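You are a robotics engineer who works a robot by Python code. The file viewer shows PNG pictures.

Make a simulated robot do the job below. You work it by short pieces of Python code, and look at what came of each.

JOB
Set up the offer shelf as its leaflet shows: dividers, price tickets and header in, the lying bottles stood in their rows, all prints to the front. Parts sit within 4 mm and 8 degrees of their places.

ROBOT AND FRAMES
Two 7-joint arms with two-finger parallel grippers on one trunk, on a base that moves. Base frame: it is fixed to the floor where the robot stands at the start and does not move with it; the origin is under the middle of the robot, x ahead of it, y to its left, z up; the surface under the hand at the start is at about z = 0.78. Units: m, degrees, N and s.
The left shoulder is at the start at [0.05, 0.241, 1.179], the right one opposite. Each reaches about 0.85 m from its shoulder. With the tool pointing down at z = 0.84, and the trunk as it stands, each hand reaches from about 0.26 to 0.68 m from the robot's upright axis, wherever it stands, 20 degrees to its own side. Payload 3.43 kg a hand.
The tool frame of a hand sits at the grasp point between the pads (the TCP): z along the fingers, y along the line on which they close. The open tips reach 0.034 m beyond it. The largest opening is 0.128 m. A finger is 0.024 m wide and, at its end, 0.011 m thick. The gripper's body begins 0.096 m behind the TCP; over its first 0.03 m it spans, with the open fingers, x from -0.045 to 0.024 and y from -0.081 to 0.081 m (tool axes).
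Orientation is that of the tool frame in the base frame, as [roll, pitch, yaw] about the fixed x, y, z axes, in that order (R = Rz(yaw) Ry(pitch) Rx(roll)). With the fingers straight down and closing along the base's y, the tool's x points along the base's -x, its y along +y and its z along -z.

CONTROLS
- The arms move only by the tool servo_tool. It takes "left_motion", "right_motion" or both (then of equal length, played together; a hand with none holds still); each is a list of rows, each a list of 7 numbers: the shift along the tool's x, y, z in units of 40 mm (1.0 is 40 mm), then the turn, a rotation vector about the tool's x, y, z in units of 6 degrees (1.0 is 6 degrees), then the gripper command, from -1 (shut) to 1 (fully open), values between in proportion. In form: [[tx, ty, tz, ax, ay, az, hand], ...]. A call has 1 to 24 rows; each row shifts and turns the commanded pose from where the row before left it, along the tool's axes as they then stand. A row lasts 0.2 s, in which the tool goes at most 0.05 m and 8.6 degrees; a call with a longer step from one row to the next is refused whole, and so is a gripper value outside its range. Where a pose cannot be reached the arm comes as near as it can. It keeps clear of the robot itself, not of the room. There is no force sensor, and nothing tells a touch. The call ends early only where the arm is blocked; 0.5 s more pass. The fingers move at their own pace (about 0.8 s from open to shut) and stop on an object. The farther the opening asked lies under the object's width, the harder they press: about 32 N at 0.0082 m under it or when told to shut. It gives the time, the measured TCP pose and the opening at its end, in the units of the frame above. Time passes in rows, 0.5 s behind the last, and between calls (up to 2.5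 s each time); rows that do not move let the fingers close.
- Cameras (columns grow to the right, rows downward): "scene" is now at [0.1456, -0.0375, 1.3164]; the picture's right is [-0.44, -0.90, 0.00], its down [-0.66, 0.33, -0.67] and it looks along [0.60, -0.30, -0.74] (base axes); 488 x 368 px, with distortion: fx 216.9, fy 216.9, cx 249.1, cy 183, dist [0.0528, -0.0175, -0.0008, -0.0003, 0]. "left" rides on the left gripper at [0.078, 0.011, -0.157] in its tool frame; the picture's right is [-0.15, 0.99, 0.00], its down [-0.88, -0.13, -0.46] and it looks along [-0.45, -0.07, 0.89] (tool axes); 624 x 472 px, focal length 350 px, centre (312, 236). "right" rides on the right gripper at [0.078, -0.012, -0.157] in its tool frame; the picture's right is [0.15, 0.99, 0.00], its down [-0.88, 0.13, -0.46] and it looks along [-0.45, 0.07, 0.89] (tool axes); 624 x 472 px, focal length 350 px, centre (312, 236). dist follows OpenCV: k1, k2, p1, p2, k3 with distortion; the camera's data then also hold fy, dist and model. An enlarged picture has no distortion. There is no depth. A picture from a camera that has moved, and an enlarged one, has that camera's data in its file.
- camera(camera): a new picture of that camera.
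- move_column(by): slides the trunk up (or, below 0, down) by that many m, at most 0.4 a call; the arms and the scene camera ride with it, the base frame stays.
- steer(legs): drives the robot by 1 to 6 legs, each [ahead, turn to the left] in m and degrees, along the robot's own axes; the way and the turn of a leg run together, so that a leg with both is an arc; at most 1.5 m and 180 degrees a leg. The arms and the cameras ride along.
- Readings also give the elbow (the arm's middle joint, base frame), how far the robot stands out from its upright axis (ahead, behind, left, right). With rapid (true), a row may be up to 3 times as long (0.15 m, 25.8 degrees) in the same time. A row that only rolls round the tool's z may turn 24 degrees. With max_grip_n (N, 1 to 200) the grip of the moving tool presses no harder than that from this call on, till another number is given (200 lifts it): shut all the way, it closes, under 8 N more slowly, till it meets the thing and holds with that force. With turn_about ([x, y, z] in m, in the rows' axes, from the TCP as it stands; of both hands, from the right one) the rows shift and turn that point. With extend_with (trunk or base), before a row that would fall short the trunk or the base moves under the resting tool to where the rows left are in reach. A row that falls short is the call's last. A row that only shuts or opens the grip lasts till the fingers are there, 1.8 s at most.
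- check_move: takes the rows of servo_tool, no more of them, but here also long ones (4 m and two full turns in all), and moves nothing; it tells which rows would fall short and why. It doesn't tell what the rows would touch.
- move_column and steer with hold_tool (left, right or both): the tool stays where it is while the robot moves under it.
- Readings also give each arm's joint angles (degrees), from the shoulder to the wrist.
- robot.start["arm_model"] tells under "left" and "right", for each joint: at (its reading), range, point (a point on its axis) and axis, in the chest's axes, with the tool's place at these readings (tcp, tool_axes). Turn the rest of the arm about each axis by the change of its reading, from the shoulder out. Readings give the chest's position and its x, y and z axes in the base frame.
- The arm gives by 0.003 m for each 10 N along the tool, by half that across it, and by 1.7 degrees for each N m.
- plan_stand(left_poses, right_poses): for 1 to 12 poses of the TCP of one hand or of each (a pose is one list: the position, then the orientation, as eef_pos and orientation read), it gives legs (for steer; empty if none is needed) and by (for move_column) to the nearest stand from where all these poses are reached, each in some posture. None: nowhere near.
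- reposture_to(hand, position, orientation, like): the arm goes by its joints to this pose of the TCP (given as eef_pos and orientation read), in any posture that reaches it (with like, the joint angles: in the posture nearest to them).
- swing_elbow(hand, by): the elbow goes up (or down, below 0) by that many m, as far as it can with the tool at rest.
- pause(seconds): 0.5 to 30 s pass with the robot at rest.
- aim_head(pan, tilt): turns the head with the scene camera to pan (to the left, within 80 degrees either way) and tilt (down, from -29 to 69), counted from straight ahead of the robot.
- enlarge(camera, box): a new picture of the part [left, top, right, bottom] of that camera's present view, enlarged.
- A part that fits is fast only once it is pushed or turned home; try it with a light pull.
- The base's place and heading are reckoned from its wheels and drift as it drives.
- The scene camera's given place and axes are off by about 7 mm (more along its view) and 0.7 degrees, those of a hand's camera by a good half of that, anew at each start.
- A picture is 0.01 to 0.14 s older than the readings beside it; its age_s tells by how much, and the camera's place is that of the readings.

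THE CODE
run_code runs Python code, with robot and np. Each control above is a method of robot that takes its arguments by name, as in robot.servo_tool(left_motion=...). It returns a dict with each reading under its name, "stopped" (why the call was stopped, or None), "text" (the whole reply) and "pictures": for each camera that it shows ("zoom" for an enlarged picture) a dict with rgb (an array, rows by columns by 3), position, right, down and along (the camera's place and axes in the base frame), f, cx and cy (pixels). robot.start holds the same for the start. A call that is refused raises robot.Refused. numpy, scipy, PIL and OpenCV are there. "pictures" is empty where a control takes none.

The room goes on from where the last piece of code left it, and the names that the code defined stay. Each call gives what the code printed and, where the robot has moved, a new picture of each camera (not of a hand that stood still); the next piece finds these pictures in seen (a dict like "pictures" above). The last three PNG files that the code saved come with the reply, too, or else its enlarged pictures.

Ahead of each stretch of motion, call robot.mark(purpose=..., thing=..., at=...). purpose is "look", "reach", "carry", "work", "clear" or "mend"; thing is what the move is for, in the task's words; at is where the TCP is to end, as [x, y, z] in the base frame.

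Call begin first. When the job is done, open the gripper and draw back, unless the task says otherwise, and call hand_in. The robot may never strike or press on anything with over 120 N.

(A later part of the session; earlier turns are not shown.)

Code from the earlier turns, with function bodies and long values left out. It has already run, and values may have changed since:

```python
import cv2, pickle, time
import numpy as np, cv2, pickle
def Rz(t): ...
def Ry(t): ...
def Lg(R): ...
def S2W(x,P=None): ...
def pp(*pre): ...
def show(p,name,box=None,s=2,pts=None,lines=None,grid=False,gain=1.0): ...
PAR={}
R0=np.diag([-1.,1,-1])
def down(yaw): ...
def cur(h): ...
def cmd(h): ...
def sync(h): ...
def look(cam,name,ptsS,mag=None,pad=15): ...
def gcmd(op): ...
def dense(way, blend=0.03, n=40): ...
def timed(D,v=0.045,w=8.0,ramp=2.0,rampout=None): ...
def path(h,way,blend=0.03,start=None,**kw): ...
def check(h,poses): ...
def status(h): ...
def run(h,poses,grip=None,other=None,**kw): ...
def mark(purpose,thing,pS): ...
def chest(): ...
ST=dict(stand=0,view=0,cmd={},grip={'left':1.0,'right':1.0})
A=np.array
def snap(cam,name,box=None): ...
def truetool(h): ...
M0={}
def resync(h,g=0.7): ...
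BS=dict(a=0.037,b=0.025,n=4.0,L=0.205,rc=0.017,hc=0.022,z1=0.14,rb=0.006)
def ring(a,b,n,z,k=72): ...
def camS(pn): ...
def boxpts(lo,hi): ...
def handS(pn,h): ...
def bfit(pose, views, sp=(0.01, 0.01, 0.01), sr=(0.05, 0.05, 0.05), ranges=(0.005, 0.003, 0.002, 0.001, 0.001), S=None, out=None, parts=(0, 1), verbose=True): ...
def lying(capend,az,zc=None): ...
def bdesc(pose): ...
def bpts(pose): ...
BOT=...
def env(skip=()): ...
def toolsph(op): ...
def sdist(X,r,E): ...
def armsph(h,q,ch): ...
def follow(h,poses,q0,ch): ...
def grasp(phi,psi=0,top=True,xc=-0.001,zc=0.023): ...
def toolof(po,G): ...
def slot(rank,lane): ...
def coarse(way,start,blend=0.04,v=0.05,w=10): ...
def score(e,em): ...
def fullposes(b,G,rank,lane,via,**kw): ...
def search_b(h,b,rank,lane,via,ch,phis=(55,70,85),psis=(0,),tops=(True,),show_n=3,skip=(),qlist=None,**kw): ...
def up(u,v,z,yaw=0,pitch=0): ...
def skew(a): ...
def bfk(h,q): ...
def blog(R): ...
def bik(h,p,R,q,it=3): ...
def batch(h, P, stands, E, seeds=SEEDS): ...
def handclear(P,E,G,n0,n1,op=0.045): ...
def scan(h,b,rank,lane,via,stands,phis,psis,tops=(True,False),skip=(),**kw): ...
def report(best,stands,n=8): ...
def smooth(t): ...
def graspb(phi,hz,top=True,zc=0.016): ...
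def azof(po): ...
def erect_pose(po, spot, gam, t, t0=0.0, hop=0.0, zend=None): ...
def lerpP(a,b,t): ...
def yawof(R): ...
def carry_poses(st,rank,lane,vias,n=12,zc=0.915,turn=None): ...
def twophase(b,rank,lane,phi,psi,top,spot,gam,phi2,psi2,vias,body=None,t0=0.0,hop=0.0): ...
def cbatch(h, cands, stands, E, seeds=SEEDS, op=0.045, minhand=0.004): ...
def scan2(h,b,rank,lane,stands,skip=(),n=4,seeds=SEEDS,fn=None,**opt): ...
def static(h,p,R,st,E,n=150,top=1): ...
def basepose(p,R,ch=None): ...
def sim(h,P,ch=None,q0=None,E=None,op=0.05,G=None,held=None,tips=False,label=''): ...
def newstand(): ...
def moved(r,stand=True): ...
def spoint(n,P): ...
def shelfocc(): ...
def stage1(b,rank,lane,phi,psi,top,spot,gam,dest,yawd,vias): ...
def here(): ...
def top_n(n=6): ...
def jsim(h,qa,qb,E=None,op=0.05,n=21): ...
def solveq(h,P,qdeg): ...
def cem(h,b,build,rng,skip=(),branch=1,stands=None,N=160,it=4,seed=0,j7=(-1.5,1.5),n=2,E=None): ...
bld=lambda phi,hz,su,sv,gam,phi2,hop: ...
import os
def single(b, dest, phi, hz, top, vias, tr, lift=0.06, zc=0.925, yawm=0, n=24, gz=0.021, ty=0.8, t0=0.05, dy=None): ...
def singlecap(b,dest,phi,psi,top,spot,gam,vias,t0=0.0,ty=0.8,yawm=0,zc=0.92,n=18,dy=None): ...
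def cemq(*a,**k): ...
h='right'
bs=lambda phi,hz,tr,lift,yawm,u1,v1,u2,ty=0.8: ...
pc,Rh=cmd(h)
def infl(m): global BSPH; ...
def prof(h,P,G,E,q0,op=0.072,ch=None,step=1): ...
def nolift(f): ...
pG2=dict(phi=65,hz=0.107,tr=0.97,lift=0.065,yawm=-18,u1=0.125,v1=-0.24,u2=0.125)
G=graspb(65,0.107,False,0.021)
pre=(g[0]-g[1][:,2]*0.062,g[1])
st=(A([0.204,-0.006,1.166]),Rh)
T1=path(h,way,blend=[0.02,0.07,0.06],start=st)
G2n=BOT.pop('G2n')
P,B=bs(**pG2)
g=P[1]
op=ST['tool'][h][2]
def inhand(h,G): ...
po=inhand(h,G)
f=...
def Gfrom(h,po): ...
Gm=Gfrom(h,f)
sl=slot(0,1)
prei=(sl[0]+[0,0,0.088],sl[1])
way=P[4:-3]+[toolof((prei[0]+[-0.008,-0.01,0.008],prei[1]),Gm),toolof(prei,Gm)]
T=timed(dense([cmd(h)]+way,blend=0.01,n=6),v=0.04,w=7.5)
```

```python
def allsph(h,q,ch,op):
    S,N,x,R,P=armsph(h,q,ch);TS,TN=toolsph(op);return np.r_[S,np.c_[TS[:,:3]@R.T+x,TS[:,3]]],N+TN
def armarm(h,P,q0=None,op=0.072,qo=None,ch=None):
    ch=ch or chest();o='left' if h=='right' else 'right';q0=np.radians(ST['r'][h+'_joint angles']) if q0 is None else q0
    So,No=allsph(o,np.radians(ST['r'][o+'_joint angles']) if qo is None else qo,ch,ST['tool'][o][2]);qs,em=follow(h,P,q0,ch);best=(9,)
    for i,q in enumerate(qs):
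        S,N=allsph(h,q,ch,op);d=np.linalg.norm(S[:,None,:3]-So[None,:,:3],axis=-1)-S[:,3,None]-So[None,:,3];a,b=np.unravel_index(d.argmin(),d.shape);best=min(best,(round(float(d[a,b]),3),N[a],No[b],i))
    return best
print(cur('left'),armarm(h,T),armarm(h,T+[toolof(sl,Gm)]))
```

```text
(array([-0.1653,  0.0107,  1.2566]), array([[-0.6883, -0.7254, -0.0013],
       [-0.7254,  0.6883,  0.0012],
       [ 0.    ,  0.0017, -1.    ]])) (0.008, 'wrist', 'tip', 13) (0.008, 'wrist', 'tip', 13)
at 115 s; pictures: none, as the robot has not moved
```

```python
sync('left')
for pl,yw in[((-0.21,0.15,1.29),-5),((-0.24,0.14,1.30),0),((-0.22,0.2,1.28),-10)]:
    TL=path('left',[(A(pl),down(yw))],v=0.04,w=7.5)
    ql=sim('left',TL,op=0.128,label='left');print(len(TL),armarm(h,T+[toolof(sl,Gm)],qo=ql))
    P0,_=twophase('Y3',0,0,88,25,True,(0.42,-0.36),60,15,25,[(0.28,-0.27),(0.12,-0.25),(0.10,0.09)],t0=0.2)
    print('  Y3',armarm(h,P0,q0=np.radians([73,84,-97,56,94,-46,-68]),qo=ql))
    P0,_=stage1('Y2',0,0,70,0,False,(0.22,-0.40),0,(-0.05,0.25),110,[(0.1,-0.25),(-0.03,-0.1)])
    print('  Y2',armarm(h,P0,q0=np.radians([90,70,-110,86,80,-87,-30]),qo=ql))
```

```text
left n 9 err 0.0000 q [127, 24, -88, 74, 120, -114, 6] {'arm': (0.4426, ('wrist', 'hdr', 0)), 'hand': (0.2976, ('finger', 'leaf4', 0)), 'self': (0.0643, 0), 'jm': (1.1459, (6, 5)), 'ext': (0.101, 8)}
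9 (0.121, 'wrist', 'tip', 15)
  Y3 (0.154, 'wrist', 'body', 26)
  Y2 (0.152, 'body', 'tip', 23)
left n 9 err 0.0000 q [130, 28, -89, 80, 124, -114, 14] {'arm': (0.4436, ('wrist', 'hdr', 0)), 'hand': (0.2979, ('finger', 'leaf4', 0)), 'self': (0.0633, 0), 'jm': (1.1459, (6, 4)), 'ext': (0.1191, 8)}
9 (0.14, 'wrist', 'tip', 15)
  Y3 (0.179, 'wrist', 'body', 26)
  Y2 (0.176, 'body', 'tip', 23)
left n 10 err 0.0000 q [125, 27, -91, 71, 117, -114, -7] {'arm': (0.4424, ('wrist', 'hdr', 0)), 'hand': (0.298, ('finger', 'leaf4', 0)), 'self': (0.0649, 0), 'jm': (1.1459, (6, 5)), 'ext': (0.0912, 9)}
10 (0.149, 'wrist', 'tip', 16)
  Y3 (0.178, 'wrist', 'body', 26)
  Y2 (0.16, 'body', 'tip', 24)
at 115 s; pictures: none, as the robot has not moved
```

```python
for pl,yw,tl in[((-0.21,0.17,1.245),-12,10),((-0.21,0.16,1.25),-5,14),((-0.2,0.18,1.24),-20,12)]:
    Rl=Rz(np.radians(yw))@Ry(-np.radians(tl))@R0
    TL=path('left',[(A(pl),Rl)],v=0.04,w=7.5)
    ql=sim('left',TL,op=0.128,label='left');print(len(TL),Rl[:,2].round(2),armarm(h,T+[toolof(sl,Gm)],qo=ql))
    m,Rm=M0['left'];cp=A(pl)+Rl@m;Rc_=Rl@Rm
    for X in[(0.16,0.13,0.82),(0.16,-0.13,0.82),(0.05,0.13,0.82),(0.16,0.13,1.02),(0.16,-0.13,1.02),(0.05,-0.13,1.02)]:
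        x=(A(X)-cp)@Rc_;print((312+350*x[0]/x[2]).round(0),(236+350*x[1]/x[2]).round(0),end=' | ')
    print()
snap('left','l0');show('l0','a',s=1.2)
```

```text
left n 10 err 0.0000 q [114, 34, -76, 88, 110, -107, 3] {'arm': (0.4424, ('wrist', 'hdr', 0)), 'hand': (0.2966, ('finger', 'leaf4', 0)), 'self': (0.0637, 0), 'jm': (7.7864, (6, 9)), 'ext': (0.1262, 0)}
10 [ 0.17 -0.04 -0.98] (0.109, 'wrist', 'tip', 16)
351.0 250.0 | 239.0 283.0 | 334.0 208.0 | 364.0 327.0 | 224.0 362.0 | 190.0 325.0 | 
left n 10 err 0.0000 q [115, 36, -75, 93, 111, -103, 12] {'arm': (0.4428, ('wrist', 'hdr', 0)), 'hand': (0.2967, ('finger', 'leaf4', 0)), 'self': (0.0631, 0), 'jm': (9.876, (6, 0)), 'ext': (0.1266, 0)}
10 [ 0.24 -0.02 -0.97] (0.1, 'wrist', 'tip', 16)
331.0 232.0 | 216.0 255.0 | 320.0 190.0 | 340.0 309.0 | 197.0 333.0 | 166.0 295.0 | 
left n 11 err 0.0000 q [112, 34, -75, 85, 110, -106, -8] {'arm': (0.4421, ('wrist', 'hdr', 0)), 'hand': (0.2963, ('finger', 'leaf4', 0)), 'self': (0.0637, 0), 'jm': (9.0148, (6, 10)), 'ext': (0.126, 0)}
11 [ 0.2  -0.07 -0.98] (0.112, 'wrist', 'tip', 16)
368.0 234.0 | 261.0 278.0 | 345.0 194.0 | 387.0 311.0 | 252.0 358.0 | 214.0 326.0 |
at 115 s; pictures: a.png
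```

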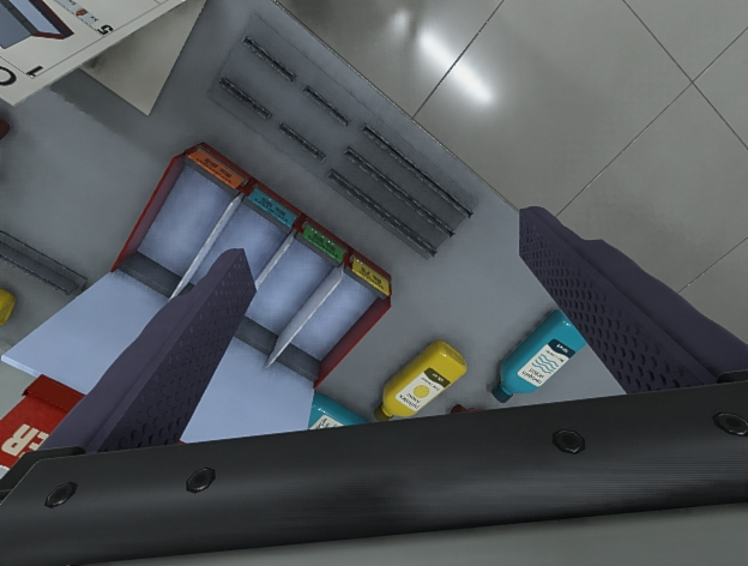

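```python
Rl=Rz(np.radians(-21))@Ry(-np.radians(15))@R0
TL=path('left',[(A([-0.205,0.18,1.24]),Rl)],v=0.04,w=7.5);sim('left',TL,op=0.128)
mark('carry','green bottle',toolof(sl,Gm)[0])
run(h,T,-1,other=('left',TL,1.0));status('left')
def views(h,po,tag,extra=(),cams=('right','scene','left'),pad=25):
    V={}
    for c in cams:
        n=tag+c[0]
        if c==h: snap(c,n)
        else: look(c,n,np.r_[bpts(po),bpts(po)-[0,0,0.0]],pad=pad)
        V[n]=handS(n,'right')+handS(n,'left')+list(extra)
    return V
po=inhand(h,Gm);V=views(h,po,'g2p')
f=bfit(po,V,sp=(0.004,0.003,0.004),sr=(0.02,0.05,0.05),out='a')
def sdesc(po): x,R=po;return 'bottom %s rot(u,v,z) deg %s'%(x.round(4),np.degrees(Lg(R)).round(2))
print(sdesc(po),'\n',sdesc(f),bfit.sd.round(4))
```

```text
n 12 err 0.0000 q [111, 37, -73, 88, 110, -104, -8] {'arm': (0.4422, ('wrist', 'hdr', 0)), 'hand': (0.2961, ('finger', 'leaf4', 0)), 'self': (0.0633, 0), 'jm': (9.8851, (6, 0)), 'ext': (0.1263, 0)}
right t=120.3 S [0.1386 0.0417 1.0201] err mm [-0.9 -0.6 -2.6] deg [0.05 0.13 0.52] open 0.0702 q [101.3, 11.5, -123.8, 90.0, 48.4, -98.4, 129.9] elbow [ 0.03 -0.2   1.27] chest [-0.0359, -0.4861, 1.221]
left t=120.3 S [-0.2059  0.1798  1.2389] err mm [-0.9 -0.2 -1.1] deg [ 0.  -0.   0.2] open 0.1281 q [113.0, 37.4, -76.7, 88.1, 111.9, -102.1, -8.9] elbow [-0.53  0.23  1.32] chest [-0.0359, -0.4861, 1.221]
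fit n 132 med mm 0.24 d mm [ 0.9  0.4 -0.6] deg [-0.48  0.35 -0.56]
bottom [0.1583 0.0422 0.9042] rot(u,v,z) deg [0.05 0.13 0.52] 
 bottom [0.1585 0.0418 0.9036] rot(u,v,z) deg [-0.43  0.49 -0.04] [0.001  0.0003 0.0006 0.0052 0.0083 0.0306]
at 120 s; pictures: scene, right, left, a.png
```

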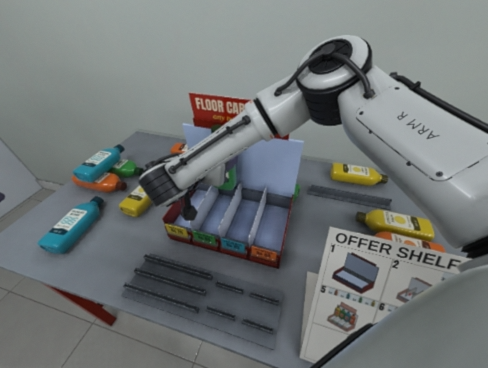

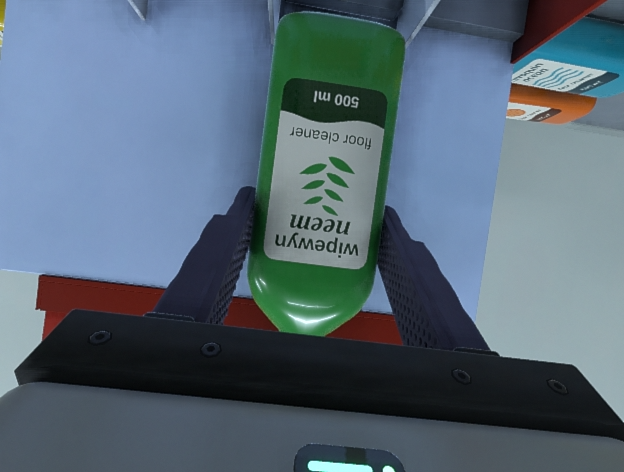

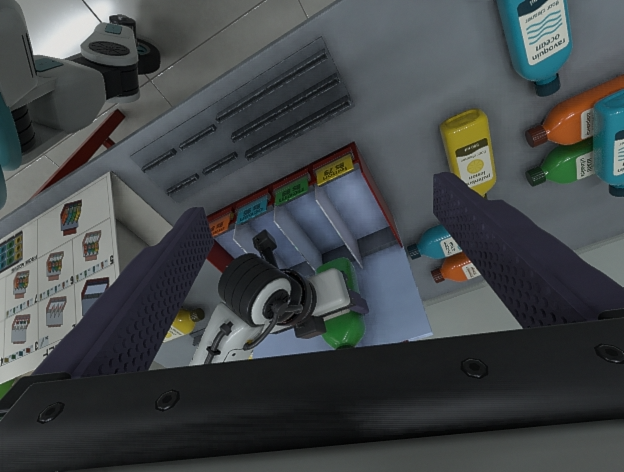

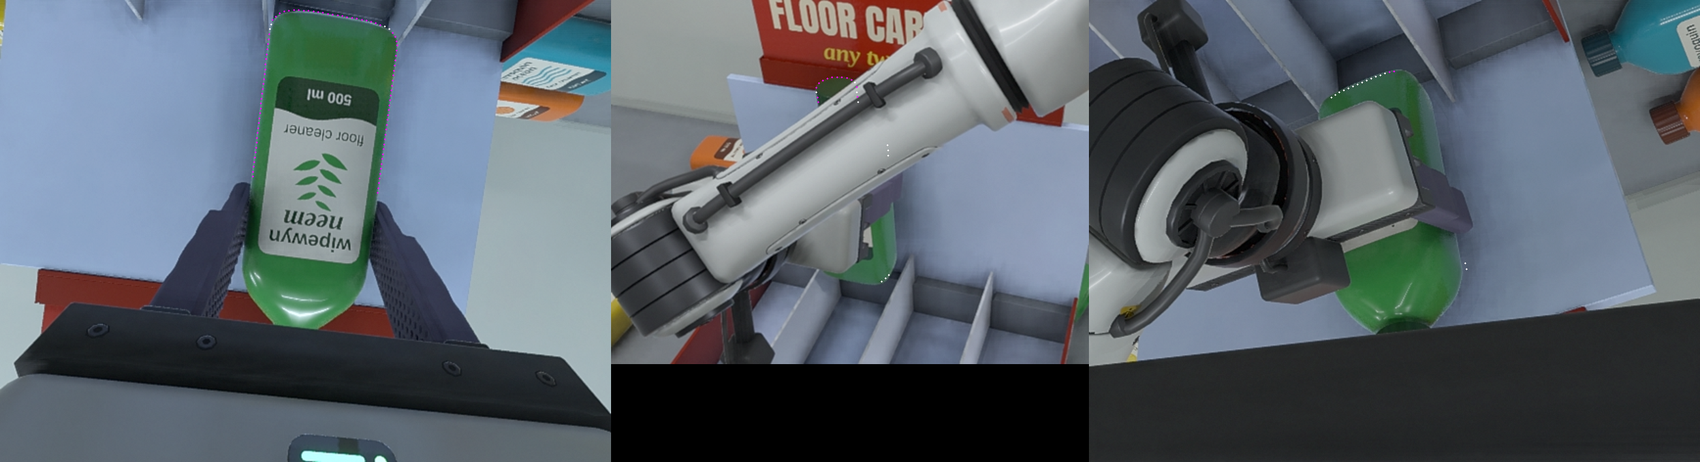

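```python
pp('W','tw','uB','ub','uf','zc','zc2','zfl','zs','zP','p','g','gc','zf','tP')
def shelflines():
    P=PAR;W=P['W'];L=[[[P['uB'],W,P['zs']],[P['uB'],W,P['zP']],[P['uB'],-W,P['zP']],[P['uB'],-W,P['zs']]]]
    for s in(1,-1): L.append([[P['tw'],s*W,P['zs']],[P['uB'],s*W,P['zs']]])
    for k in(-1,0,1): L.append([[P['uf'],k*P['p'],P['zfl']],[P['ub'],k*P['p'],P['zfl']]]);L.append([[0.05,k*P['p'],0.894],[0.197,k*P['p'],0.894]])
    L.append([[P['ub'],-W+P['tw'],P['zfl']],[P['ub'],W-P['tw'],P['zfl']]]);L.append([[P['uB'],-W+P['tw'],P['zc']],[P['uB'],W-P['tw'],P['zc']]])
    L.append([[P['uf'],-W+P['tw'],P['zc2']],[P['uf'],W-P['tw'],P['zc2']]])
    return [S2W(A(l)) for l in L]
def botlines(po,zs=(0.003,)):
    x,R=po;L=[]
    for z in zs: r=ring(BS['a']-0.001,BS['b']-0.001,4,z);L.append(S2W(np.r_[r,r[:1]]@R.T+x))
    r=ring(BS['rc'],BS['rc'],2,BS['L']);L.append(S2W(np.r_[r,r[:1]]@R.T+x));return L
show('g2pr','a',s=2,gain=1.5,lines=shelflines())
show('g2pl','b',s=1.6,gain=1.4,lines=shelflines()+botlines(f))
show('g2ps','c',s=2,gain=1.4,lines=shelflines()+botlines(f))
```

```text
W=0.1722(0.2), tw=0.0039(0.1), zf=0.8459(0.4), zs=0.8777(0.4), zfl=0.8188(0.4), zc=0.8633(0.4), zc2=0.8463(0.3), ub=0.1898(0.2), uB=0.2015(0.2), uf=0.0155(0.1), p=0.0850(0.1), g=0.0022(0.1), gc=0.0052(0.0), zP=1.0681(0.4), tP=0.0077(0.3)
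at 120 s; pictures: a.png, b.png, c.png
```

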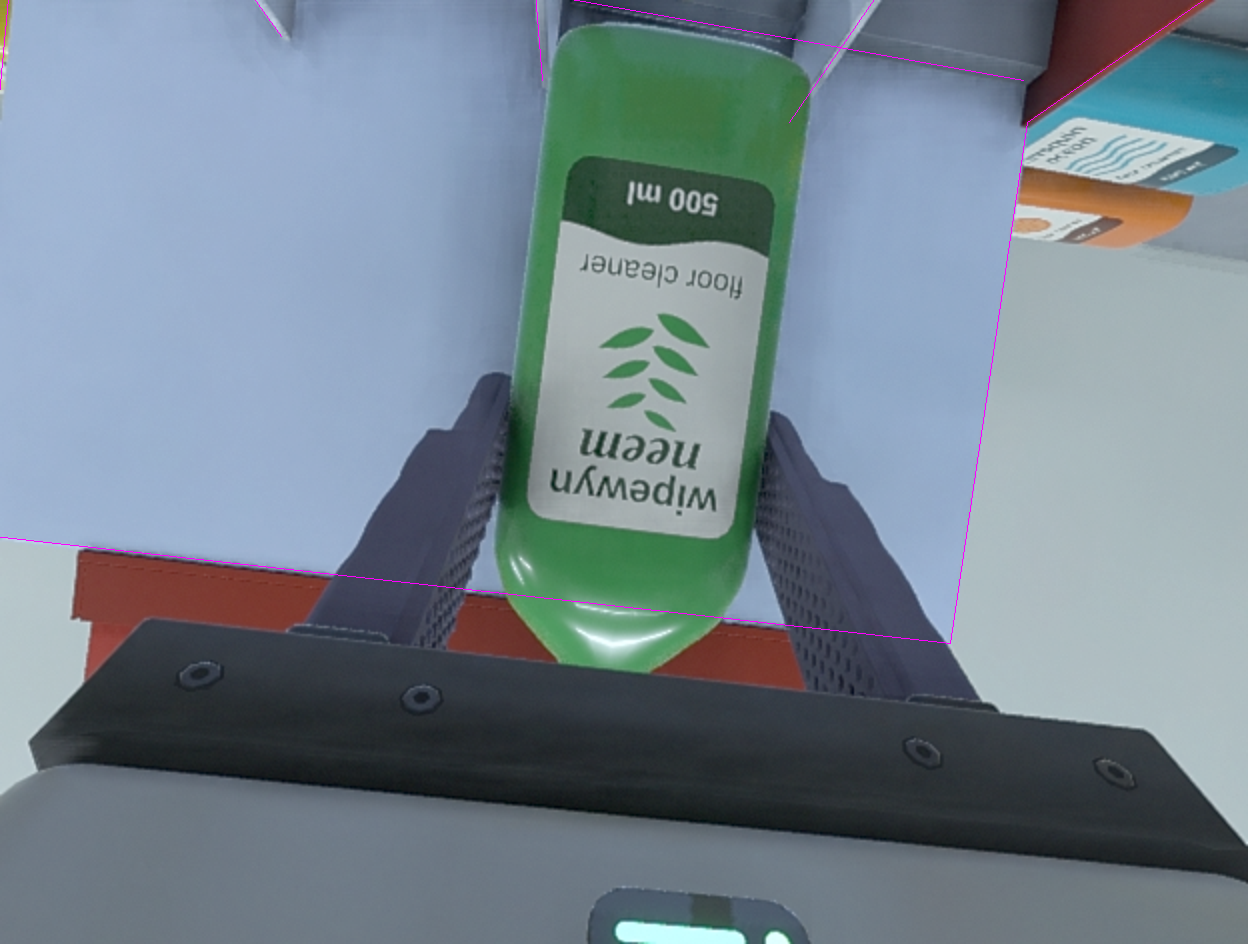

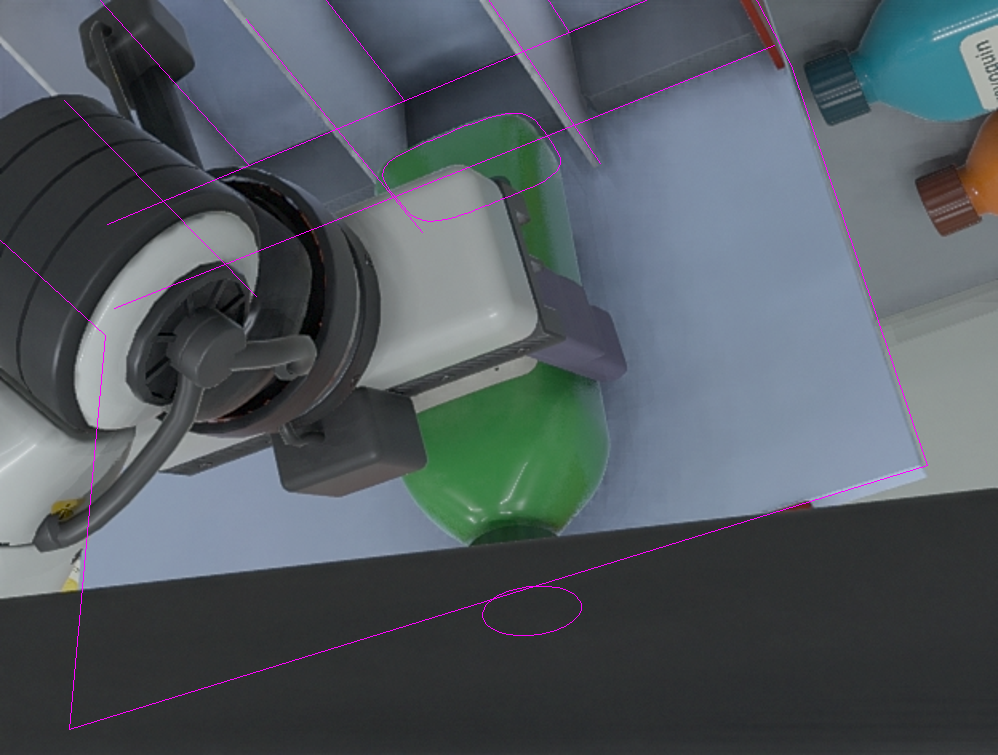

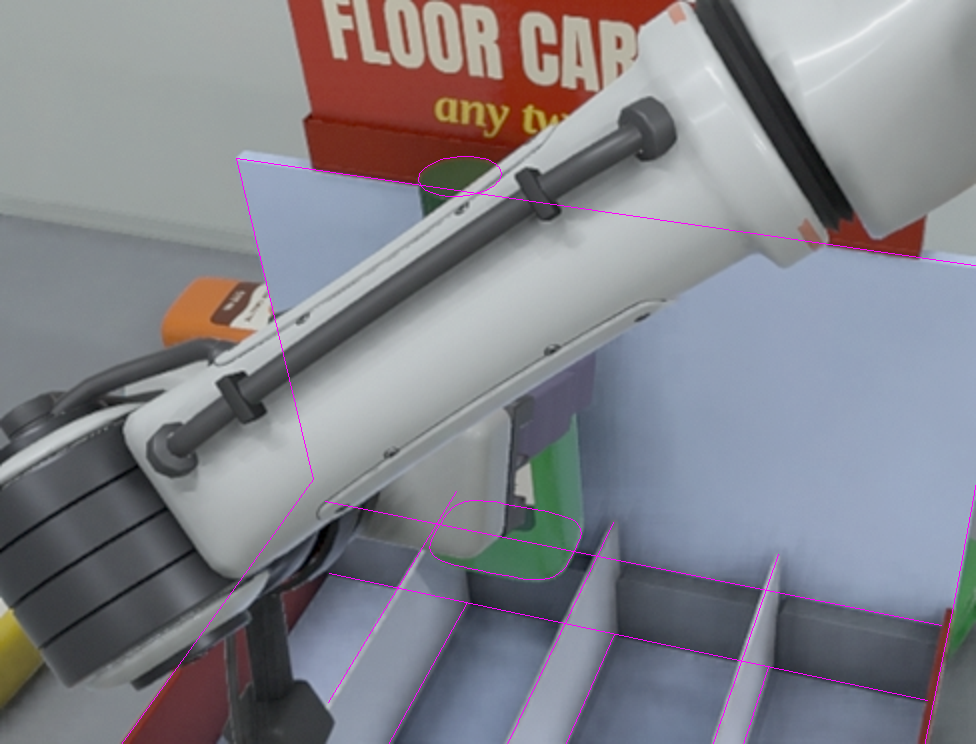

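```python
_toolsph=toolsph
def toolsph(op):
    S,N=_toolsph(op);return np.r_[S,[[-0.052,0,-0.155,0.027]]],N+['box']
def avgP(a,b,t=0.5): return lerpP(a,b,t)
def lower(h,f,dest,press=0.0015,v=0.028,thing=None):
    Rd=dest[1]@f[1].T;pc,Rc=cmd(h);tg=(dest[0]+Rd@(pc-f[0])-[0,0,press],Rd@Rc)
    hgt=pc[2]-tg[0][2];mid=(A([tg[0][0],tg[0][1],pc[2]-min(0.012,hgt*0.3)]),tg[1])
    T=path(h,[mid,tg],blend=0.004,v=v,ramp=1.5,rampout=2.5)
    if thing: mark('carry',thing,tg[0])
    return T
fa=avgP(po,f,0.65);Gm=Gfrom(h,fa)
T=lower(h,fa,sl,thing='green bottle');print(len(T),[p.round(4) for p,R in T])
run(h,T,-1)
po=inhand(h,Gm);print(sdesc(po))
V=views(h,po,'g2q');f=bfit(po,{k:v for k,v in V.items() if k=='g2qr'},sp=(0.002,0.002,0.002),sr=(0.01,0.03,0.03));print(sdesc(f))
show('g2qr','a',s=1.6,gain=1.6,lines=shelflines()+botlines(sl))
show('g2ql','b',s=1.6,gain=1.4,lines=shelflines()+botlines(sl))
show('g2qs','c',s=1.6,gain=1.4,lines=shelflines()+botlines(sl))
```

```text
5 [array([0.1397, 0.0424, 1.0135]), array([0.1397, 0.0424, 0.9858]), array([0.1397, 0.0424, 0.9582]), array([0.1397, 0.0424, 0.9416]), array([0.1397, 0.0424, 0.9361])]
right t=121.7 S [0.138  0.0428 0.9363] err mm [-1.8  0.4  0.2] deg [-0.04  0.1   0.04] open 0.0702 q [90.5, 7.8, -127.7, 81.5, 42.8, -95.1, 135.0] elbow [ 0.02 -0.18  1.21] chest [-0.0364, -0.4862, 1.2211]
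bottom [0.1587 0.0431 0.8201] rot(u,v,z) deg [-0.09 -0.04 -0.48]
fit n 91 med mm 0.22 d mm [ 0.8 -0.2  0.3] deg [ 0.11 -0.09  0.03]
bottom [0.1596 0.0432 0.8204] rot(u,v,z) deg [ 0.02 -0.13 -0.45]
at 122 s; pictures: scene, right, a.png, b.png, c.png
```

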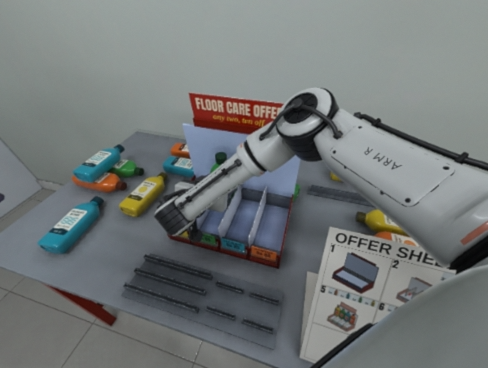

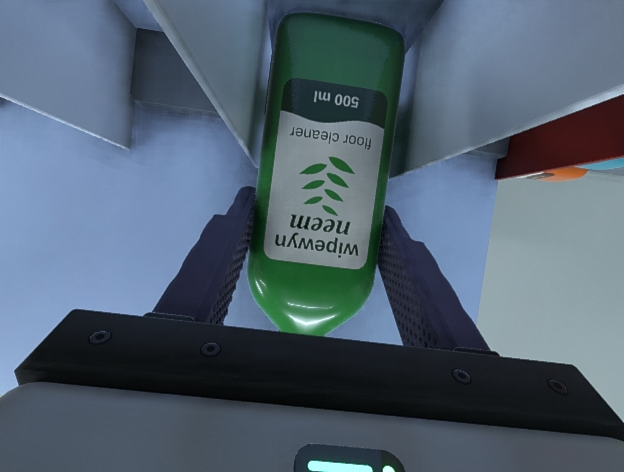

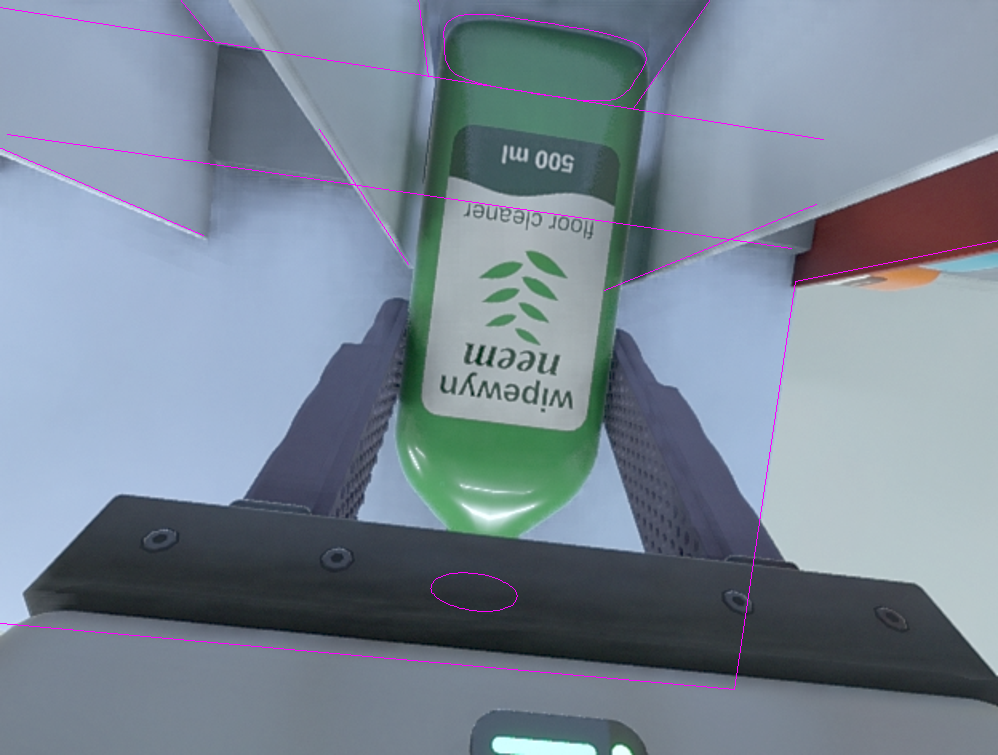

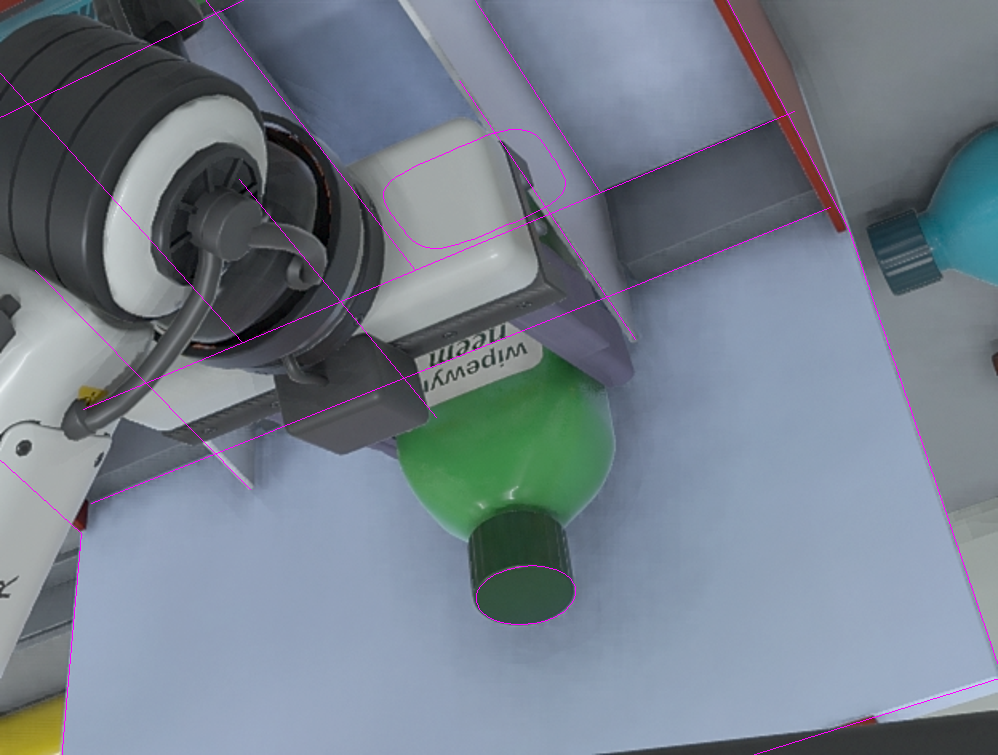

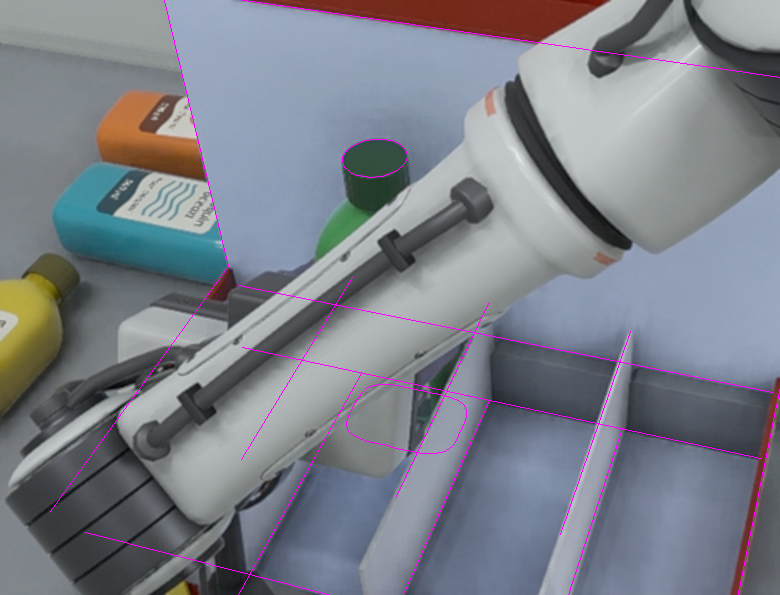

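```python
print(os.cpu_count())
BOT['G2']=slot(0,1)
import copy
def occ_all(pn,b,skip=()):
    p=camS(pn);c=p['position'];o=handS(pn,'left')+handS(pn,'right')+shelfocc()+[boxpts([-0.17,-0.67,0.78],[-0.02,-0.25,1.047])]
    me=BOT[b][0]+BOT[b][1][:,2]*0.1
    for k,po in BOT.items():
        if k==b or k in skip: continue
        m=po[0]+po[1][:,2]*0.1
        if np.linalg.norm(m-c)<np.linalg.norm(me-c)+0.0: o.append(bpts(po))
    return o
snap('left','L1');snap('scene','S1')
for b in['B1','Y1','O1','G1','B3','B2','O2']:
    look('left','z'+b,bpts(BOT[b]),pad=12)
show('L1','a',s=2,gain=1.3,lines=[S2W(r@BOT[b][1].T+BOT[b][0]) for b in BOT for r in[np.r_[ring(0.016,0.016,2,BS['L']),ring(0.016,0.016,2,BS['L'])[:1]],A([[0,0.0358,0.14],[0,0.0358,0],[0,-0.0358,0],[0,-0.0358,0.14]])]])
```

```text
2
at 122 s; pictures: a.png
```

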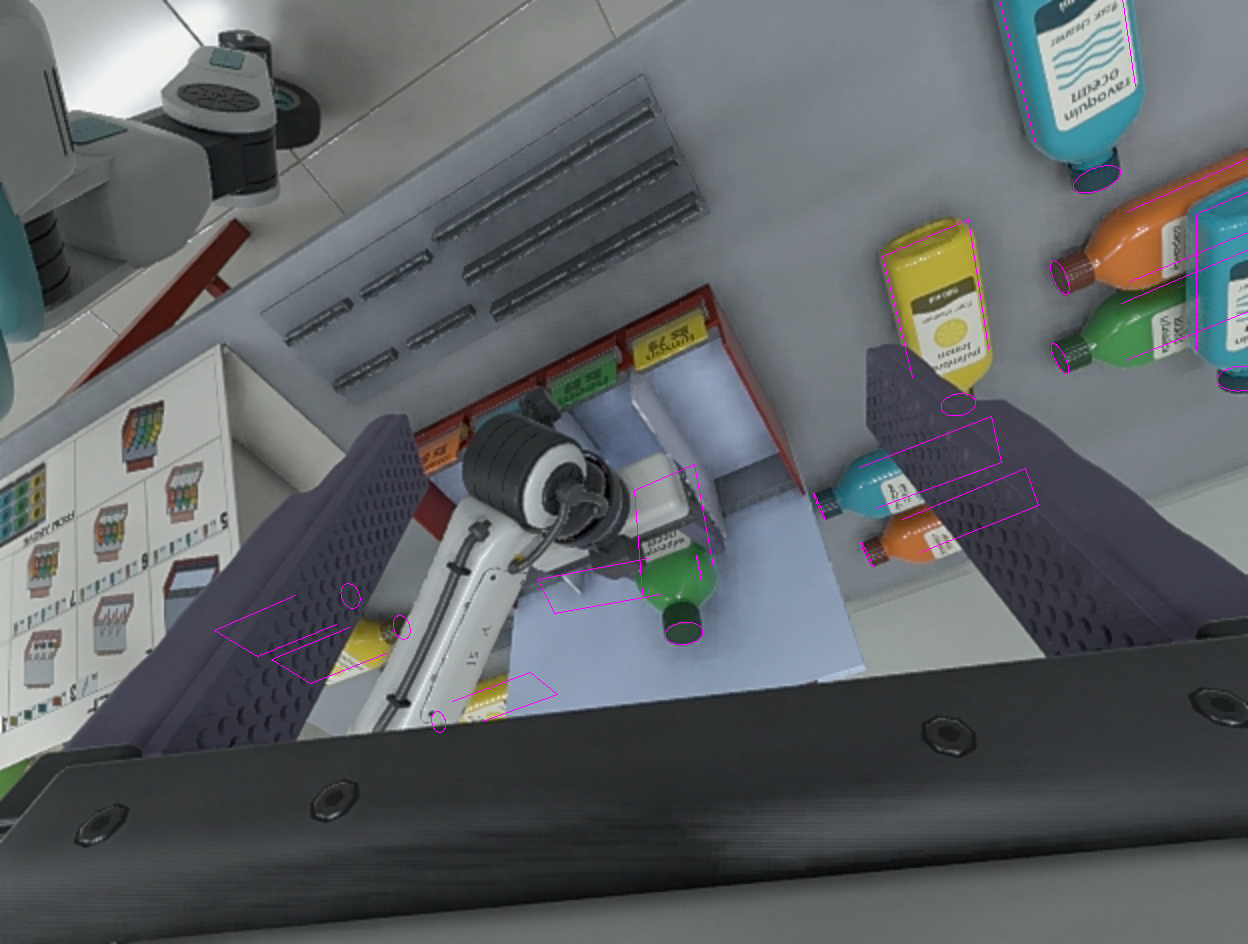

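```python
src='''
def polyline(pts,n):
    pts=[A(p,float) for p in pts];L=np.r_[0,np.cumsum(np.linalg.norm(np.diff(pts,axis=0),axis=1))]
    return [(A([np.interp(s,L,[q[i] for q in pts]) for i in range(3)]),s/L[-1]) for s in np.linspace(0,L[-1],n+1)[1:]]
def lanevias(dest,up,side,zc,dv=0.0):
    # pass in front of the rank, then go in along the lane
    u,v=dest[0][:2];return [(u-up,side*0.21,zc),(u-up,v+side*dv,zc)]
def capcarry(bp,dest,vias,zc=0.92,ty=0.7,yawm=0,n=12,dy=None):
    pts=[bp[0],A([*bp[0][:2],0.86])]+[A([*v,zc][:3]) for v in vias]+[A([dest[0][0]-0.003,dest[0][1],min(zc-0.005,dest[0][2]+0.095)])]
    y0=yawof(bp[1]);dy=(yawof(dest[1])-y0+180)%360-180 if dy is None else dy
    return [(p,Rz(np.radians(y0+dy*smooth(f/ty)+yawm*np.sin(np.pi*min(1,f/ty))))) for p,f in polyline(pts,n)]
def tp(b,dest,phi,psi,top,spot,gam,phi2,psi2,vias,t0=0.0,ty=0.7,hz=None,lift=0.05):
    # stand the bottle up (by the cap, or by the body if hz), regrip the cap, carry
    po=BOT[b]
    if hz is None:
        G=grasp(phi,psi,top);g=toolof(po,G);P=[(g[0]-g[1][:,2]*0.035+[0,0,0.035],g[1]),g];B=[None,None]
        for t in np.linspace(0,1,9)[1:]:
            bp=erect_pose(po,spot,gam,t,t0,0);P.append(toolof(bp,G));B.append(bp if (spot is not None and t>0.3) else None)
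    else:
        G=graspb(phi,hz,top,0.021);g=toolof(po,G);P=[(g[0]-g[1][:,2]*0.035+[0,0,0.035],g[1]),g];B=[None,None];cm=A([0,0,hz]);c0=po[0]+po[1]@cm
        e=A([spot[0],spot[1],0.7786+hz])
        for p,f in polyline([c0,c0+[0,0,lift],[*(c0[:2]*0.5+e[:2]*0.5),max(c0[2]+lift,e[2]+0.04)+0.02],e+[0,0,0.04],e],8):
            t=smooth((f-0.1)/0.75);R=Rz(np.radians(gam*t))@po[1]@Ry(-np.pi/2*t);bp=(p-R@cm,R);P.append(toolof(bp,G));B.append(bp if f>0.3 else None)
    for t in np.linspace(0,1,5)[1:]:
        P.append(toolof(bp,grasp(phi+(phi2-phi)*t,psi+(psi2-psi)*t,top)));B.append(None)
    G2=grasp(phi2,psi2,top)
    for c in capcarry(bp,dest,vias,ty=ty): P.append(toolof(c,G2));B.append(c)
    P.append(toolof(dest,G2));B.append(None)
    return P,B
def mcem(h,b,build,rng,stands,skip=(),N=120,M=50,it=3,seed=0,label='',quiet=False):
    t=time.time();E=env([b,*skip]);rg=np.random.default_rng(seed);ks=list(rng);lo=A([rng[k][0] for k in ks],float);hi=A([rng[k][1] for k in ks],float)
    seeds=A([[j1,j2,j3,1.2,1.6,-1.3,j] for j1,j2,j3 in np.radians([[55,50,-50],[85,60,-90],[115,60,-125],[30,100,-50]]) for j in(-1.5,1.5)])
    cbatch.branch=1;best={i:[] for i in range(len(stands))}
    def ev(X,si,sd):
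        ps=[dict(zip(ks,lo+(hi-lo)*x)) for x in X];res=cbatch(h,[build(**p) for p in ps],[stands[i] for i in si],E,sd);s=set()
        for r in res:
            if (r[1],r[2]) not in s: s.add((r[1],r[2]));best[si[r[2]]].append((r[0],X[r[1]],ps[r[1]],r[3],r[4],r[5]))
        for i in si: best[i].sort(key=lambda r:-r[0]);del best[i][12:]
    ev(rg.uniform(0,1,(N,len(ks))),list(best),seeds);why=cbatch.why
    for k in range(it):
        for i in best:
            src_=best[i][:6]+[best[j][0] for j in best if j!=i and best[j]][:3]
            if not src_: continue
            el=A([r[1] for r in src_]);X=np.clip(el[rg.integers(len(el),size=M)]+rg.normal(0,0.17/(1+k*0.6),(M,len(ks))),0,1);q=src_[0][4];d=A([0.18,0,-0.2,0,0,0,0])
            ev(X,[i],A([q,q+d,q-d,src_[-1][4]]))
    cbatch.branch=0
    print(label or b,' '.join('%.2f'%best[i][0][0] if best[i] else ' -- ' for i in best),'%.0fs'%(time.time()-t),'' if any(best.values()) else why)
    if not quiet and any(best.values()):
        i=max(best,key=lambda i:best[i][0][0] if best[i] else 0);r=best[i][0];print('     ',i,r[3].round(1),{k:round(float(v),3) for k,v in r[2].items()},np.degrees(r[4]).round(0).astype(int).tolist(),np.degrees(r[5]).round(0).astype(int).tolist())
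    return best
'''
open('lib8.py','w').write(src);exec(src)
BOT0=dict(BOT)
def world(**placed):
    BOT.clear();BOT.update(BOT0);BOT.update({k:(slot(*v) if len(v)==2 and np.isscalar(v[0]) else v) for k,v in placed.items()})
STL=[(-0.42,0.28,-47,1.22),(-0.415,0.22,-60,1.15),(-0.42,0.36,-50,1.2),(-0.42,0.2,-40,1.2),(-0.42,0.3,-28,1.2),(-0.41,0.32,-70,1.18)]
R0P=dict(Y3=(0,0),O3=(0,3));far=(A([-0.1,-1.5,0.78]),np.eye(3))
LR={}
def bodytask(b,rk,ln,top):
    d=slot(rk,ln)
    return (lambda phi,hz,tr,lift,yawm,u1,v1,up,ty:single(b,d,phi,hz,top,[(u1,v1),(d[0][0]-up,max(d[0][1]+0.03,0.17) if ln==0 else 0.17),(d[0][0]-up*0.7,d[0][1]+0.01)],tr,lift,yawm=yawm,ty=ty,n=16)),dict(phi=(28,80),hz=(0.105,0.13),tr=(0.4,1.0),lift=(0.06,0.12),yawm=(-40,60),u1=(0.0,0.25),v1=(0.25,0.42),up=(0.02,0.12),ty=(0.4,1.0))
world(**R0P,Y2=far,B2=(0,2))
for top in(False,True):
    LR['B3b12',top]=mcem('left','B3',*bodytask('B3',1,2,top),STL,label='B3 body (1,2) top %d'%top)
world(**R0P,Y2=far,B2=(0,2),B3=(1,2))
for top in(False,):
    LR['Y1b10',top]=mcem('left','Y1',*bodytask('Y1',1,0,top),STL,label='Y1 body (1,0) top %d'%top)
world()
```

```text
B3 body (1,2) top 0 1.02  --  1.07 0.94 0.78  --  11s 
      2 [0.9 3.5 3.  1.4 1.5] {'phi': 57.738, 'hz': 0.109, 'tr': 0.978, 'lift': 0.061, 'yawm': 51.2, 'u1': 0.122, 'v1': 0.278, 'up': 0.07, 'ty': 0.691} [110, 79, -136, 47, 119, -105, 14] [98, -9, -135, 62, 69, -84, 128]
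B3 body (1,2) top 1 0.90  --  1.12 0.80 0.78  --  7s 
      2 [1.  3.2 2.5 2.5 1.5] {'phi': 64.23, 'hz': 0.107, 'tr': 0.976, 'lift': 0.06, 'yawm': 22.714, 'u1': 0.183, 'v1': 0.266, 'up': 0.034, 'ty': 0.817} [118, 89, -129, 62, 105, -104, -157] [93, -11, -134, 60, 62, -89, -50]
Y1 body (1,0) top 0 1.12  --  1.18 0.79 1.24 0.88 9s 
      4 [1.1 2.8 1.3 1.1 1.5] {'phi': 61.16, 'hz': 0.107, 'tr': 0.669, 'lift': 0.06, 'yawm': 9.088, 'u1': 0.149, 'v1': 0.25, 'up': 0.03, 'ty': 0.915} [88, 32, -113, 43, 123, -97, 32] [102, -3, -131, 102, 51, -93, 144]
at 122 s; pictures: none, as the robot has not moved
```

```python
STL=[(-0.42,0.28,-47,1.22),(-0.42,0.36,-50,1.2),(-0.42,0.36,-62,1.17),(-0.42,0.3,-35,1.2),(-0.42,0.42,-45,1.2),(-0.41,0.27,-60,1.16)]
def tptask(b,rk,ln,top,spot,gam,phi=(45,88),psi=(-25,25),body=False,passf=True,t0=(0,0.3),pre=()):
    d=slot(rk,ln);R=dict(phi=phi,su=spot[0],sv=spot[1],gam=gam,phi2=(5,45),psi2=(-15,15) if rk==0 else (-45,45),up=(0.075,0.12) if passf else (0.02,0.1),ty=(0.4,1.0))
    if body: R['hz']=(0.09,0.13)
    else: R.update(psi=psi,t0=t0)
    def f(phi,su,sv,gam,phi2,psi2,up,ty,psi=0,t0=0,hz=None): return tp(b,d,phi,psi,top,(su,sv),gam,phi2,psi2,list(pre)+[(d[0][0]-up,0.21),(d[0][0]-up*0.9,d[0][1])],t0,ty,hz)
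    return f,R
world(**R0P,Y2=far)
for top in(False,True):
    LR['B2b02',top]=mcem('left','B2',*tptask('B2',0,2,top,((0.27,0.35),(0.24,0.42)),(0,100),body=True,pre=[(0.22,0.26)]),STL,label='B2 body-tp (0,2) top %d'%top)
    LR['B2c02',top]=mcem('left','B2',*tptask('B2',0,2,top,((0.29,0.33),(0.26,0.42)),(0,100),pre=[(0.22,0.26)]),STL,label='B2 cap-tp (0,2) top %d'%top)
    LR['B3t02',top]=mcem('left','B3',*tptask('B3',0,2,top,((-0.05,0.25),(0.23,0.27)),(-90,20),body=True),STL,label='B3 body-tp (0,2) top %d'%top)
world()
```

```text
B2 body-tp (0,2) top 0 0.81 0.71 0.80  --   --  0.77 12s 
      0 [0.7 0.9 3.2 1.2 0.8] {'phi': 77.512, 'su': 0.326, 'sv': 0.359, 'gam': 76.884, 'phi2': 13.318, 'psi2': -7.195, 'up': 0.075, 'ty': 0.431, 'hz': 0.117} [78, 48, -87, 50, 80, -90, -41] [90, 23, -83, 62, 74, -94, 78]
B2 cap-tp (0,2) top 0 0.60 0.39 0.85  --   --  0.79 12s 
      2 [0.7 0.7 2.3 1.9 0.9] {'phi': 88.0, 'su': 0.324, 'sv': 0.26, 'gam': 10.233, 'phi2': 29.778, 'psi2': -11.876, 'up': 0.12, 'ty': 0.984, 'psi': 0.142, 't0': 0.128} [108, 57, -133, 57, 113, -74, -36] [98, 36, -92, 78, 66, -95, 89]
B3 body-tp (0,2) top 0  --   --   --   --   --   --  1s {('held', 'Y1'): 86, ('hand', 'tray'): 9, ('hand', 'B1'): 7, ('held', 'B2'): 3, ('hand', 'Y3c'): 1, ('hand', 'Y3'): 2, ('hand', 'rack'): 1, ('hand', 'hdr'): 2, ('hand', 'Y1'): 5}
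B2 body-tp (0,2) top 1  --   --   --   --   --   --  2s {('hand', 'panel'): 4, ('hand', 'O1c'): 1, ('hand', 'B3'): 14, ('hand', 'B3s'): 1, ('held', 'O2'): 18, ('held', 'Y1c'): 2, ('hand', 'Y1'): 6, ('hand', 'B3c'): 2}
B2 cap-tp (0,2) top 1  --   --   --   --   --   --  1s {('hand', 'panel'): 54, ('held', 'O2'): 4, ('hand', 'tray'): 1}
B3 body-tp (0,2) top 1  --   --   --   --   --   --  1s {('held', 'Y1'): 92, ('hand', 'tray'): 13, ('hand', 'B1'): 3, ('held', 'B2'): 3, ('hand', 'Y1'): 4, ('hand', 'Y3'): 1}
at 122 s; pictures: none, as the robot has not moved
```

```python
R1=dict(**R0P,B2=(0,2),B3=(1,2),Y2=(1,0))
world(**R1)
for top in(False,True):
    LR['G1c11',top]=mcem('left','G1',*tptask('G1',1,1,top,((0.22,0.32),(0.45,0.62)),(0,100),phi=(35,88),t0=(0.1,0.5)),STL,label='G1 cap-tp (1,1) top %d'%top)
    LR['O2c13',top]=mcem('left','O2',*tptask('O2',1,3,top,((0.3,0.42),(0.27,0.42)),(0,100),psi=(-35,35),pre=[(0.22,0.28)]),STL,label='O2 cap-tp (1,3) top %d'%top)
R2=dict(**R1,G1=(1,1),O2=(1,3))
world(**R2)
for top in(False,True):
    LR['B1b22',top]=mcem('left','B1',*bodytask('B1',2,2,top),STL,label='B1 body (2,2) top %d'%top)
    LR['O1b23',top]=mcem('left','O1',*bodytask('O1',2,3,top),STL,label='O1 body (2,3) top %d'%top)
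    LR['Y1b20',top]=mcem('left','Y1',*bodytask('Y1',2,0,top),STL,label='Y1 body (2,0) top %d'%top)
world()
```

```text
G1 cap-tp (1,1) top 0 1.19 1.37 0.93 1.44 1.48 0.97 14s 
      4 [1.3 1.8 2.  1.6 1.5] {'phi': 56.421, 'su': 0.311, 'sv': 0.479, 'gam': 7.821, 'phi2': 21.141, 'psi2': -37.696, 'up': 0.091, 'ty': 0.418, 'psi': 10.367, 't0': 0.181} [96, 45, -123, 78, 84, -94, -9] [112, 14, -119, 71, 99, -66, 62]
O2 cap-tp (1,3) top 0  --   --   --   --   --   --  1s {('hand', 'wall'): 35, ('hand', 'panel'): 4}
G1 cap-tp (1,1) top 1 0.69 0.29 0.74  --  0.84 0.65 10s 
      4 [0.7 2.7 2.5 3.3 1.5] {'phi': 84.818, 'su': 0.32, 'sv': 0.518, 'gam': 49.262, 'phi2': 24.49, 'psi2': -42.698, 'up': 0.077, 'ty': 0.714, 'psi': 25.0, 't0': 0.118} [-45, 127, 9, 115, 68, -51, -162] [93, 21, -87, 77, -109, 82, 59]
O2 cap-tp (1,3) top 1  --   --   --   --   --   --  1s {('hand', 'wall'): 36, ('hand', 'panel'): 5}
B1 body (2,2) top 0 1.14 1.31 0.86 1.17  --  0.78 9s 
      1 [1.1 2.2 1.7 3.2 1.5] {'phi': 39.843, 'hz': 0.12, 'tr': 1.0, 'lift': 0.06, 'yawm': 12.929, 'u1': 0.02, 'v1': 0.321, 'up': 0.12, 'ty': 0.574} [90, 93, -123, 93, 127, -91, 44] [100, -2, -120, 67, 76, -86, 121]
O1 body (2,3) top 0 1.01  --  0.89  --   --  0.83 10s 
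      0 [0.9 2.8 1.  2.4 1.5] {'phi': 52.989, 'hz': 0.123, 'tr': 0.918, 'lift': 0.075, 'yawm': 25.546, 'u1': 0.083, 'v1': 0.251, 'up': 0.052, 'ty': 0.747} [102, 86, -131, 110, 69, -98, -16] [95, -15, -128, 58, 70, -88, 126]
Y1 body (2,0) top 0 0.77 1.26 0.79 0.78 1.27  --  9s 
      4 [1.1 3.  1.9 1.5 1.5] {'phi': 57.4, 'hz': 0.105, 'tr': 1.0, 'lift': 0.112, 'yawm': 15.676, 'u1': 0.063, 'v1': 0.281, 'up': 0.02, 'ty': 0.92} [86, 44, -111, 48, 126, -95, 41] [103, -6, -131, 92, 67, -94, 146]
B1 body (2,2) top 1 0.99 0.98 0.86 1.09  --   --  8s 
      3 [0.9 2.4 2.2 3.3 1.3] {'phi': 41.73, 'hz': 0.129, 'tr': 0.915, 'lift': 0.12, 'yawm': 51.0, 'u1': 0.163, 'v1': 0.42, 'up': 0.031, 'ty': 0.462} [91, 74, -124, 83, 128, -95, -142] [101, -13, -117, 68, 73, -85, -61]
O1 body (2,3) top 1  --   --   --   --   --   --  1s {('hand', 'Y1'): 29, ('held', 'Y2'): 1}
Y1 body (2,0) top 1 0.78 1.13 0.80 0.78 1.21  --  10s 
      4 [1.1 2.9 1.3 1.8 1.5] {'phi': 60.196, 'hz': 0.109, 'tr': 0.854, 'lift': 0.087, 'yawm': -1.58, 'u1': 0.098, 'v1': 0.312, 'up': 0.02, 'ty': 0.834} [91, 45, -119, 52, 130, -90, -138] [104, -8, -133, 92, 67, -94, -32]
at 122 s; pictures: none, as the robot has not moved
```

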